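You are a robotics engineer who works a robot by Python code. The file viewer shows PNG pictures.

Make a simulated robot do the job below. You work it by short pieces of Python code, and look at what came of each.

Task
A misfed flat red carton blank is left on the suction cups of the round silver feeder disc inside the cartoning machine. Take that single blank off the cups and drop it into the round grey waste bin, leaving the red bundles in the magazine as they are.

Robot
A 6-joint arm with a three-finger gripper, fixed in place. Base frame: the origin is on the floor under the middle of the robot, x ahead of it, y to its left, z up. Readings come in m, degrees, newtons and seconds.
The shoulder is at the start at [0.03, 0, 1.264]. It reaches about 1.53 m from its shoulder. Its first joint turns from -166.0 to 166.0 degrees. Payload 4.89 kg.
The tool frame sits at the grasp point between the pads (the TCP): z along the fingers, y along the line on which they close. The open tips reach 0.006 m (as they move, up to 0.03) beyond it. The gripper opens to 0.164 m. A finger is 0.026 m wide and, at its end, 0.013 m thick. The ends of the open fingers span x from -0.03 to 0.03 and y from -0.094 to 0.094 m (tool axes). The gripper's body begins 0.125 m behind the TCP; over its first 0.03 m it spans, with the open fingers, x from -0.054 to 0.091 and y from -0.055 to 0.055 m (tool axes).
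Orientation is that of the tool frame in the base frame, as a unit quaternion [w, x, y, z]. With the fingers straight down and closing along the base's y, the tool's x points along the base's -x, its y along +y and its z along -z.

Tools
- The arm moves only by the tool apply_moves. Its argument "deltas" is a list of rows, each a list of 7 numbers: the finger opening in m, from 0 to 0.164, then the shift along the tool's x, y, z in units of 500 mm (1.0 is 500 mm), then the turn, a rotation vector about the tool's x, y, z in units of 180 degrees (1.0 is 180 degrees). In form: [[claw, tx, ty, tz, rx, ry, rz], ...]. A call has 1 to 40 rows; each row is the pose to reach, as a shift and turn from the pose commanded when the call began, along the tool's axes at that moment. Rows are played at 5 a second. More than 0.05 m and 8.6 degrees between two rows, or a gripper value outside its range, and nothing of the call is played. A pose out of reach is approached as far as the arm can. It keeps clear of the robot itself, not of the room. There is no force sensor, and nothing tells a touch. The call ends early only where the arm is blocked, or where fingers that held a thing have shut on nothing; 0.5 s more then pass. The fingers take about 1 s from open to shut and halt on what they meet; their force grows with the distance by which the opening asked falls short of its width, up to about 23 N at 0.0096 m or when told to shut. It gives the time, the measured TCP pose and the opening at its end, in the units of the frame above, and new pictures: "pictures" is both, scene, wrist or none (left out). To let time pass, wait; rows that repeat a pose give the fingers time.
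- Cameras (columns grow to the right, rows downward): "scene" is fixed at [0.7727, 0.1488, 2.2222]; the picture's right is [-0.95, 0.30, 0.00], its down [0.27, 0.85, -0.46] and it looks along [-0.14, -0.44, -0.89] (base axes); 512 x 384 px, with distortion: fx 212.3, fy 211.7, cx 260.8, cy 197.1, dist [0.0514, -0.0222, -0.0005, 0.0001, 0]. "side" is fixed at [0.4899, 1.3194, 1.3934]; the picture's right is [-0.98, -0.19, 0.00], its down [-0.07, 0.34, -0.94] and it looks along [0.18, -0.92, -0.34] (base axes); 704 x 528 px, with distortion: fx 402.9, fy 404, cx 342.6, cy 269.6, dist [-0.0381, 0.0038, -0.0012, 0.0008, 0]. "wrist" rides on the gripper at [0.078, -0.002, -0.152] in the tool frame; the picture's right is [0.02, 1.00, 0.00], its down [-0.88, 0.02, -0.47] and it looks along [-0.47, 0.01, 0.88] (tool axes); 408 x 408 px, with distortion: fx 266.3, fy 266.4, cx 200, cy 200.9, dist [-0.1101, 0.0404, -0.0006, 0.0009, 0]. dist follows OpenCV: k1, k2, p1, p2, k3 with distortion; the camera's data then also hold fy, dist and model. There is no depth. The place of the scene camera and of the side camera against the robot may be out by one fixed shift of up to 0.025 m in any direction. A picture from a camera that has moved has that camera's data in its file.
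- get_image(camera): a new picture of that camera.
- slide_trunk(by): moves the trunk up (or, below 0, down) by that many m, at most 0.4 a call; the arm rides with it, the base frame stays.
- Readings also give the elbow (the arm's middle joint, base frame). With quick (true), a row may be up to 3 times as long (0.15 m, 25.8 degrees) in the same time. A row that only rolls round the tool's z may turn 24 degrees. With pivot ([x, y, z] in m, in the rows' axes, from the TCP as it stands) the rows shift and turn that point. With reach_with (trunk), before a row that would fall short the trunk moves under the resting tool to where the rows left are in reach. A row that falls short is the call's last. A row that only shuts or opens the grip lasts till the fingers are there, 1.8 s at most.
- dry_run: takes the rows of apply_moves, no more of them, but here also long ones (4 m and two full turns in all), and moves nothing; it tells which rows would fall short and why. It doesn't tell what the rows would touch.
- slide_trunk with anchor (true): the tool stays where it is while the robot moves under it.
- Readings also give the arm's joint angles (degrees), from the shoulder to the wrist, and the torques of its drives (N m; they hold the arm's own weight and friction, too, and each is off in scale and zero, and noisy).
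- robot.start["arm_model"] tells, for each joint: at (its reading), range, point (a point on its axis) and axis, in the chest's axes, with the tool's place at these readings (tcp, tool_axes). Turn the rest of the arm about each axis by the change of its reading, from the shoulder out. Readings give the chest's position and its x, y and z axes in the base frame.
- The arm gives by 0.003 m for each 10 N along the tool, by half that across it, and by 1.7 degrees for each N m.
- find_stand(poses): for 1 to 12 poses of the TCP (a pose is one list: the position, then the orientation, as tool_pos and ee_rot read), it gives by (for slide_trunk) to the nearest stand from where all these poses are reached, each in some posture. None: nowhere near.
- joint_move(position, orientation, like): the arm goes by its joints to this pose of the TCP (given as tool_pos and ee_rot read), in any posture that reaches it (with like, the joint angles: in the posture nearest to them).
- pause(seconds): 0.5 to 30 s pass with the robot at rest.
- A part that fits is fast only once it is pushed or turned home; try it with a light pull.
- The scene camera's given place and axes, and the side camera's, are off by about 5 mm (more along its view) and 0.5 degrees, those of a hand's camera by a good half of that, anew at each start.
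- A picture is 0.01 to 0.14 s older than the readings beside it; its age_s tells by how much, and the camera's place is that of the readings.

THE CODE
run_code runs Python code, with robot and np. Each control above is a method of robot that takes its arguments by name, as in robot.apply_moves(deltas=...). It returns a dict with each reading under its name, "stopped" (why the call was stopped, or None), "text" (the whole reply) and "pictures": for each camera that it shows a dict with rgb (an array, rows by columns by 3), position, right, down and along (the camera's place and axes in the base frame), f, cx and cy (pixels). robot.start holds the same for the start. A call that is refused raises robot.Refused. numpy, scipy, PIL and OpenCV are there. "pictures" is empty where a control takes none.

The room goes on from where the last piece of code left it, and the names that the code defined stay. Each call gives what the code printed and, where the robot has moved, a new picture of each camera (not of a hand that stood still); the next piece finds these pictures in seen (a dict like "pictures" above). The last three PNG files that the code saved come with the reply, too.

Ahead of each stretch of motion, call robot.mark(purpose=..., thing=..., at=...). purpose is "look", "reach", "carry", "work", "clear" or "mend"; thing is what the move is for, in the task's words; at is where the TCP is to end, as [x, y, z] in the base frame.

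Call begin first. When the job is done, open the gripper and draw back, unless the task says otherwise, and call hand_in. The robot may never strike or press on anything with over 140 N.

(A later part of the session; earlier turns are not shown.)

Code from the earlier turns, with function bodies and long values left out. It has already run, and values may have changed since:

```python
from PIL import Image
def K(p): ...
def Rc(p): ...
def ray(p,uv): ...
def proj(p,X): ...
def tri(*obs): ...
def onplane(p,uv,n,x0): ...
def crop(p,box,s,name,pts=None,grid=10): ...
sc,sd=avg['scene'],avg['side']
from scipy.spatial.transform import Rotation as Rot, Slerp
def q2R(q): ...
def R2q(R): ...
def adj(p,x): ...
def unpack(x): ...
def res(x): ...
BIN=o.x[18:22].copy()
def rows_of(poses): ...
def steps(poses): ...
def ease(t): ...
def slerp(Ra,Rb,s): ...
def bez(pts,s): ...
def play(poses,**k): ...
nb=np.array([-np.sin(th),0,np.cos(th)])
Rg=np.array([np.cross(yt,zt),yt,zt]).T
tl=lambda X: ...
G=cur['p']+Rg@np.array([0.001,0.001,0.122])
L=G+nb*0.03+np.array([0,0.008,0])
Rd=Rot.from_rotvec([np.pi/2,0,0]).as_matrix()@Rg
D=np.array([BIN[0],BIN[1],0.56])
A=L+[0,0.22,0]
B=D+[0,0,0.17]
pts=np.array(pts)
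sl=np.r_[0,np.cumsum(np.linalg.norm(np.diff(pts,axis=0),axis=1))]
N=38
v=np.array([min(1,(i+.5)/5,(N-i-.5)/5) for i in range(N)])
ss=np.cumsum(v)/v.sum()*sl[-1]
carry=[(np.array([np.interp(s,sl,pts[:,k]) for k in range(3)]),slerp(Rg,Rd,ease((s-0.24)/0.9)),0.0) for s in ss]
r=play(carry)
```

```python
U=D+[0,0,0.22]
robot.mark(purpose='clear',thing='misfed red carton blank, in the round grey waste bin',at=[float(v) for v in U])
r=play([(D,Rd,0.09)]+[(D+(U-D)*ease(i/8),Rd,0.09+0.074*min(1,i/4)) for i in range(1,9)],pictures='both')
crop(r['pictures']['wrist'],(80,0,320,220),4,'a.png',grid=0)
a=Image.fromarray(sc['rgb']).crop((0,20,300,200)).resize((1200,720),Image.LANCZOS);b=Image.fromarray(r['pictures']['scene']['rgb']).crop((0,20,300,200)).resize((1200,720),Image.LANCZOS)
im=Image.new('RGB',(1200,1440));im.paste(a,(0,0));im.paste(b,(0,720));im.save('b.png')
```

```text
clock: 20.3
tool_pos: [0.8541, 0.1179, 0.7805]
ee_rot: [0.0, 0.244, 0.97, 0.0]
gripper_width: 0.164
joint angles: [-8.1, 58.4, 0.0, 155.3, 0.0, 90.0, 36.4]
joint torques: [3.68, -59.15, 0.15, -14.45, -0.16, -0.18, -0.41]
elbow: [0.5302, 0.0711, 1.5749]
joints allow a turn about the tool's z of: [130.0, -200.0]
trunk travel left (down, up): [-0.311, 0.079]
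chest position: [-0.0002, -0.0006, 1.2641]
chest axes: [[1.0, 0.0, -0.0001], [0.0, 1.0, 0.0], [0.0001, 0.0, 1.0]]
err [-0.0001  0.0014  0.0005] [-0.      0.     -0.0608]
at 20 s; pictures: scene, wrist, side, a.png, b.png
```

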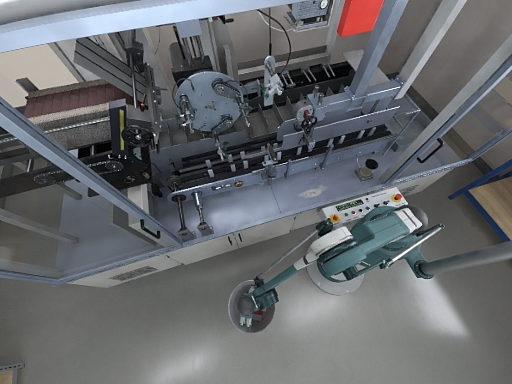

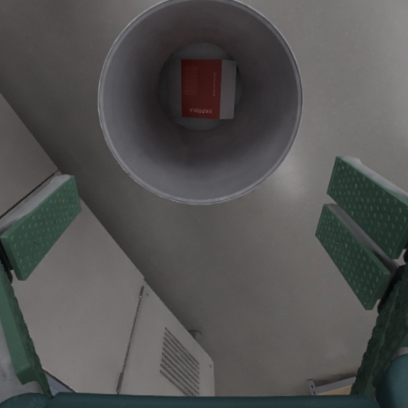

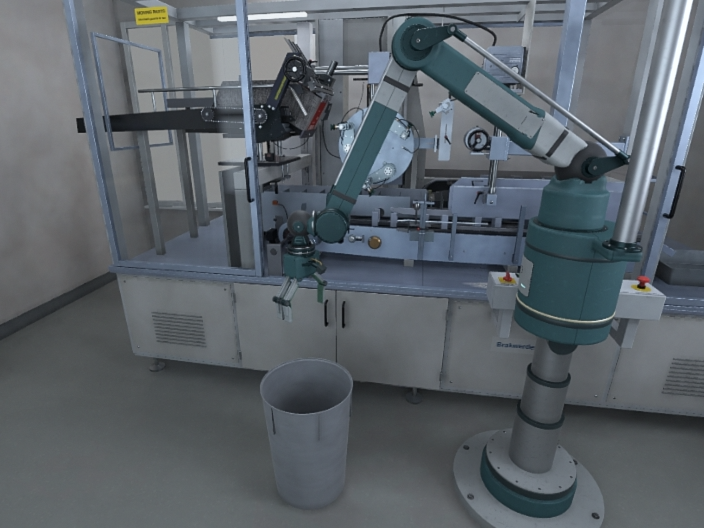

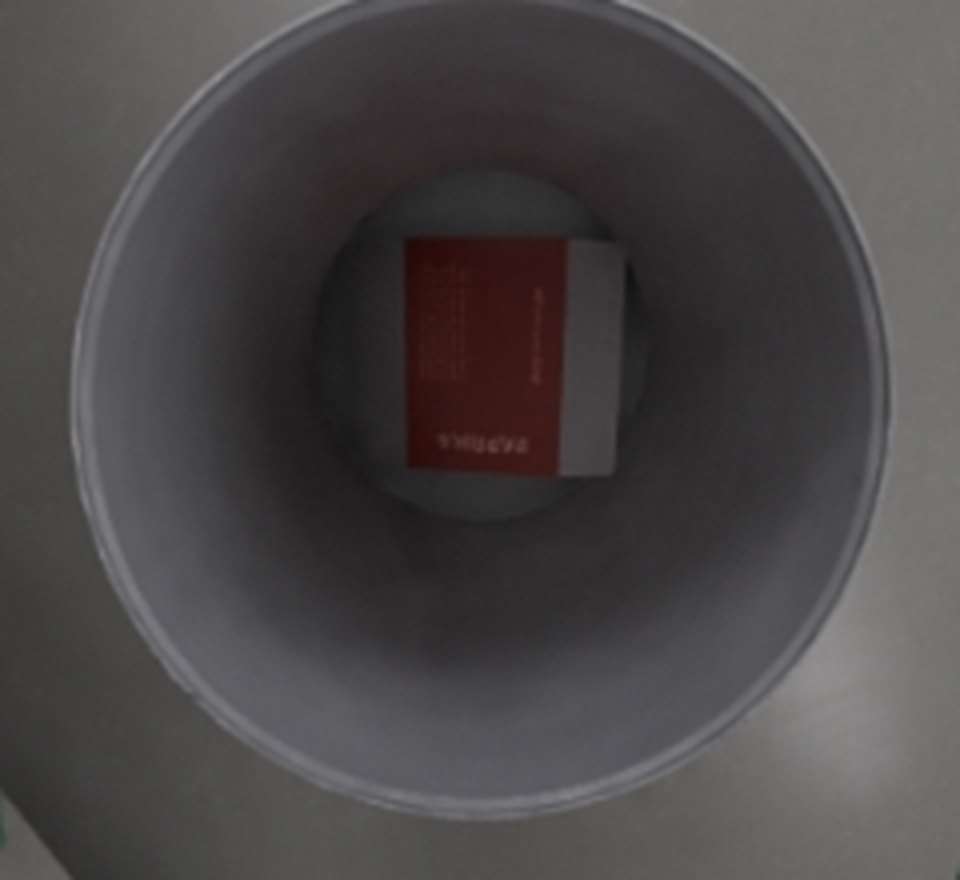

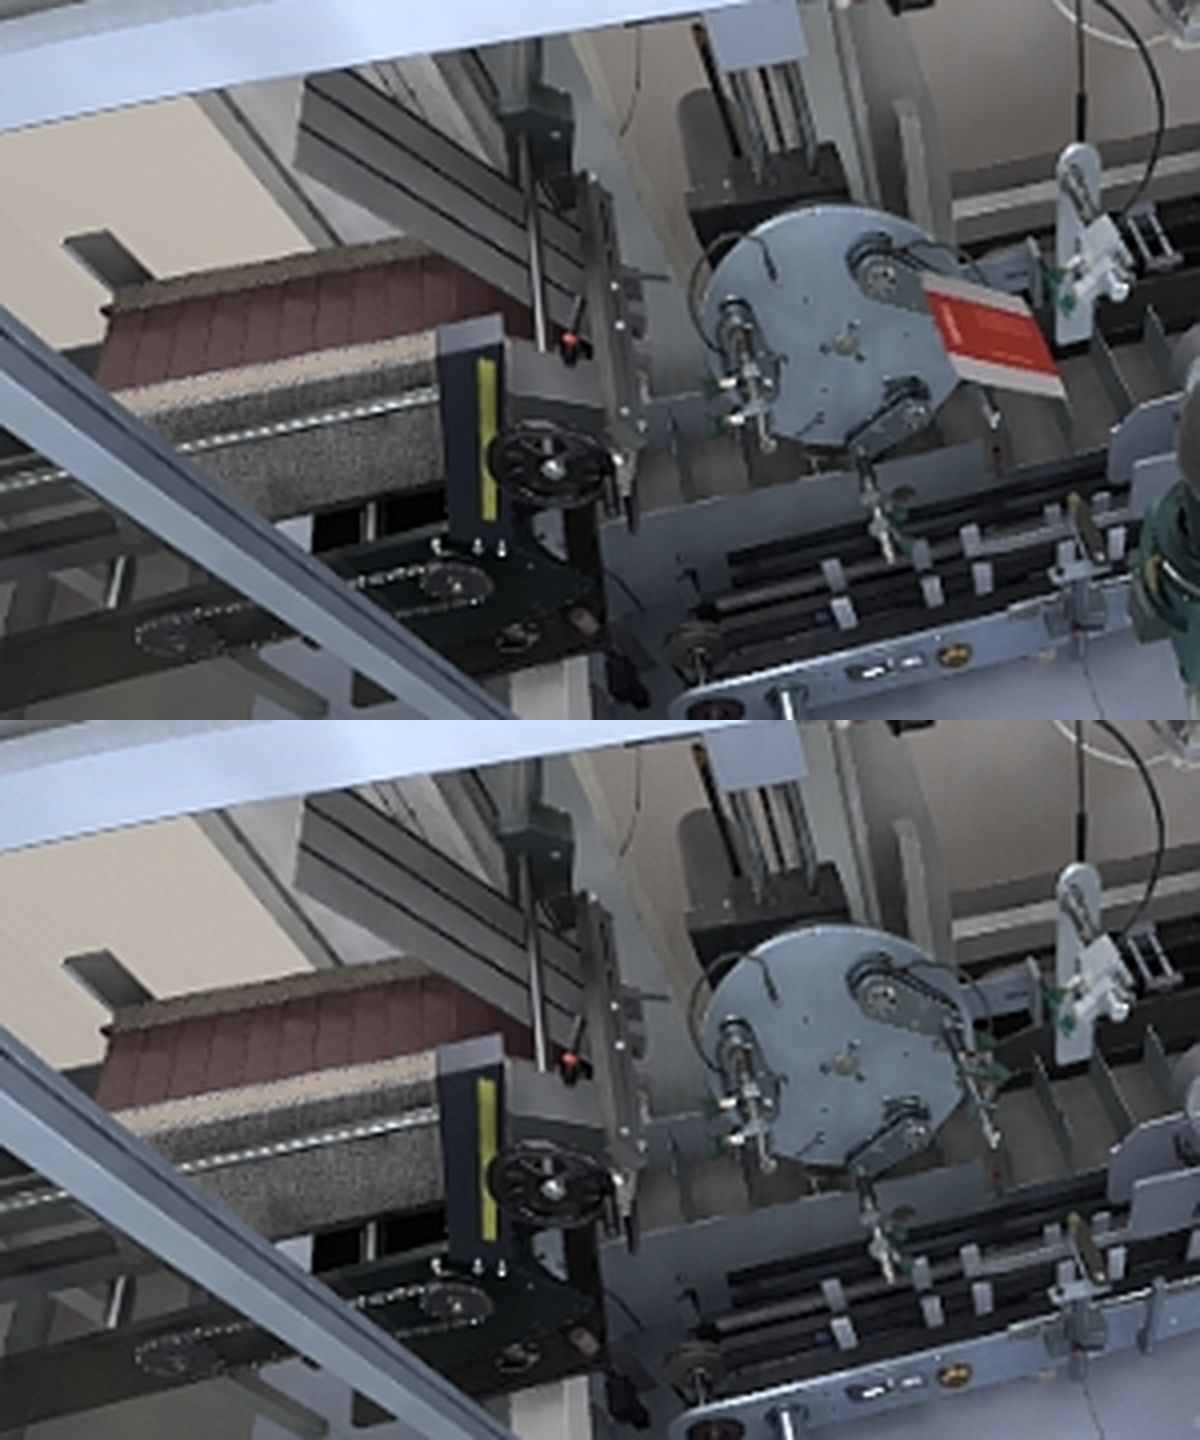

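Request:
hand_in()

```text
Handed in.
```

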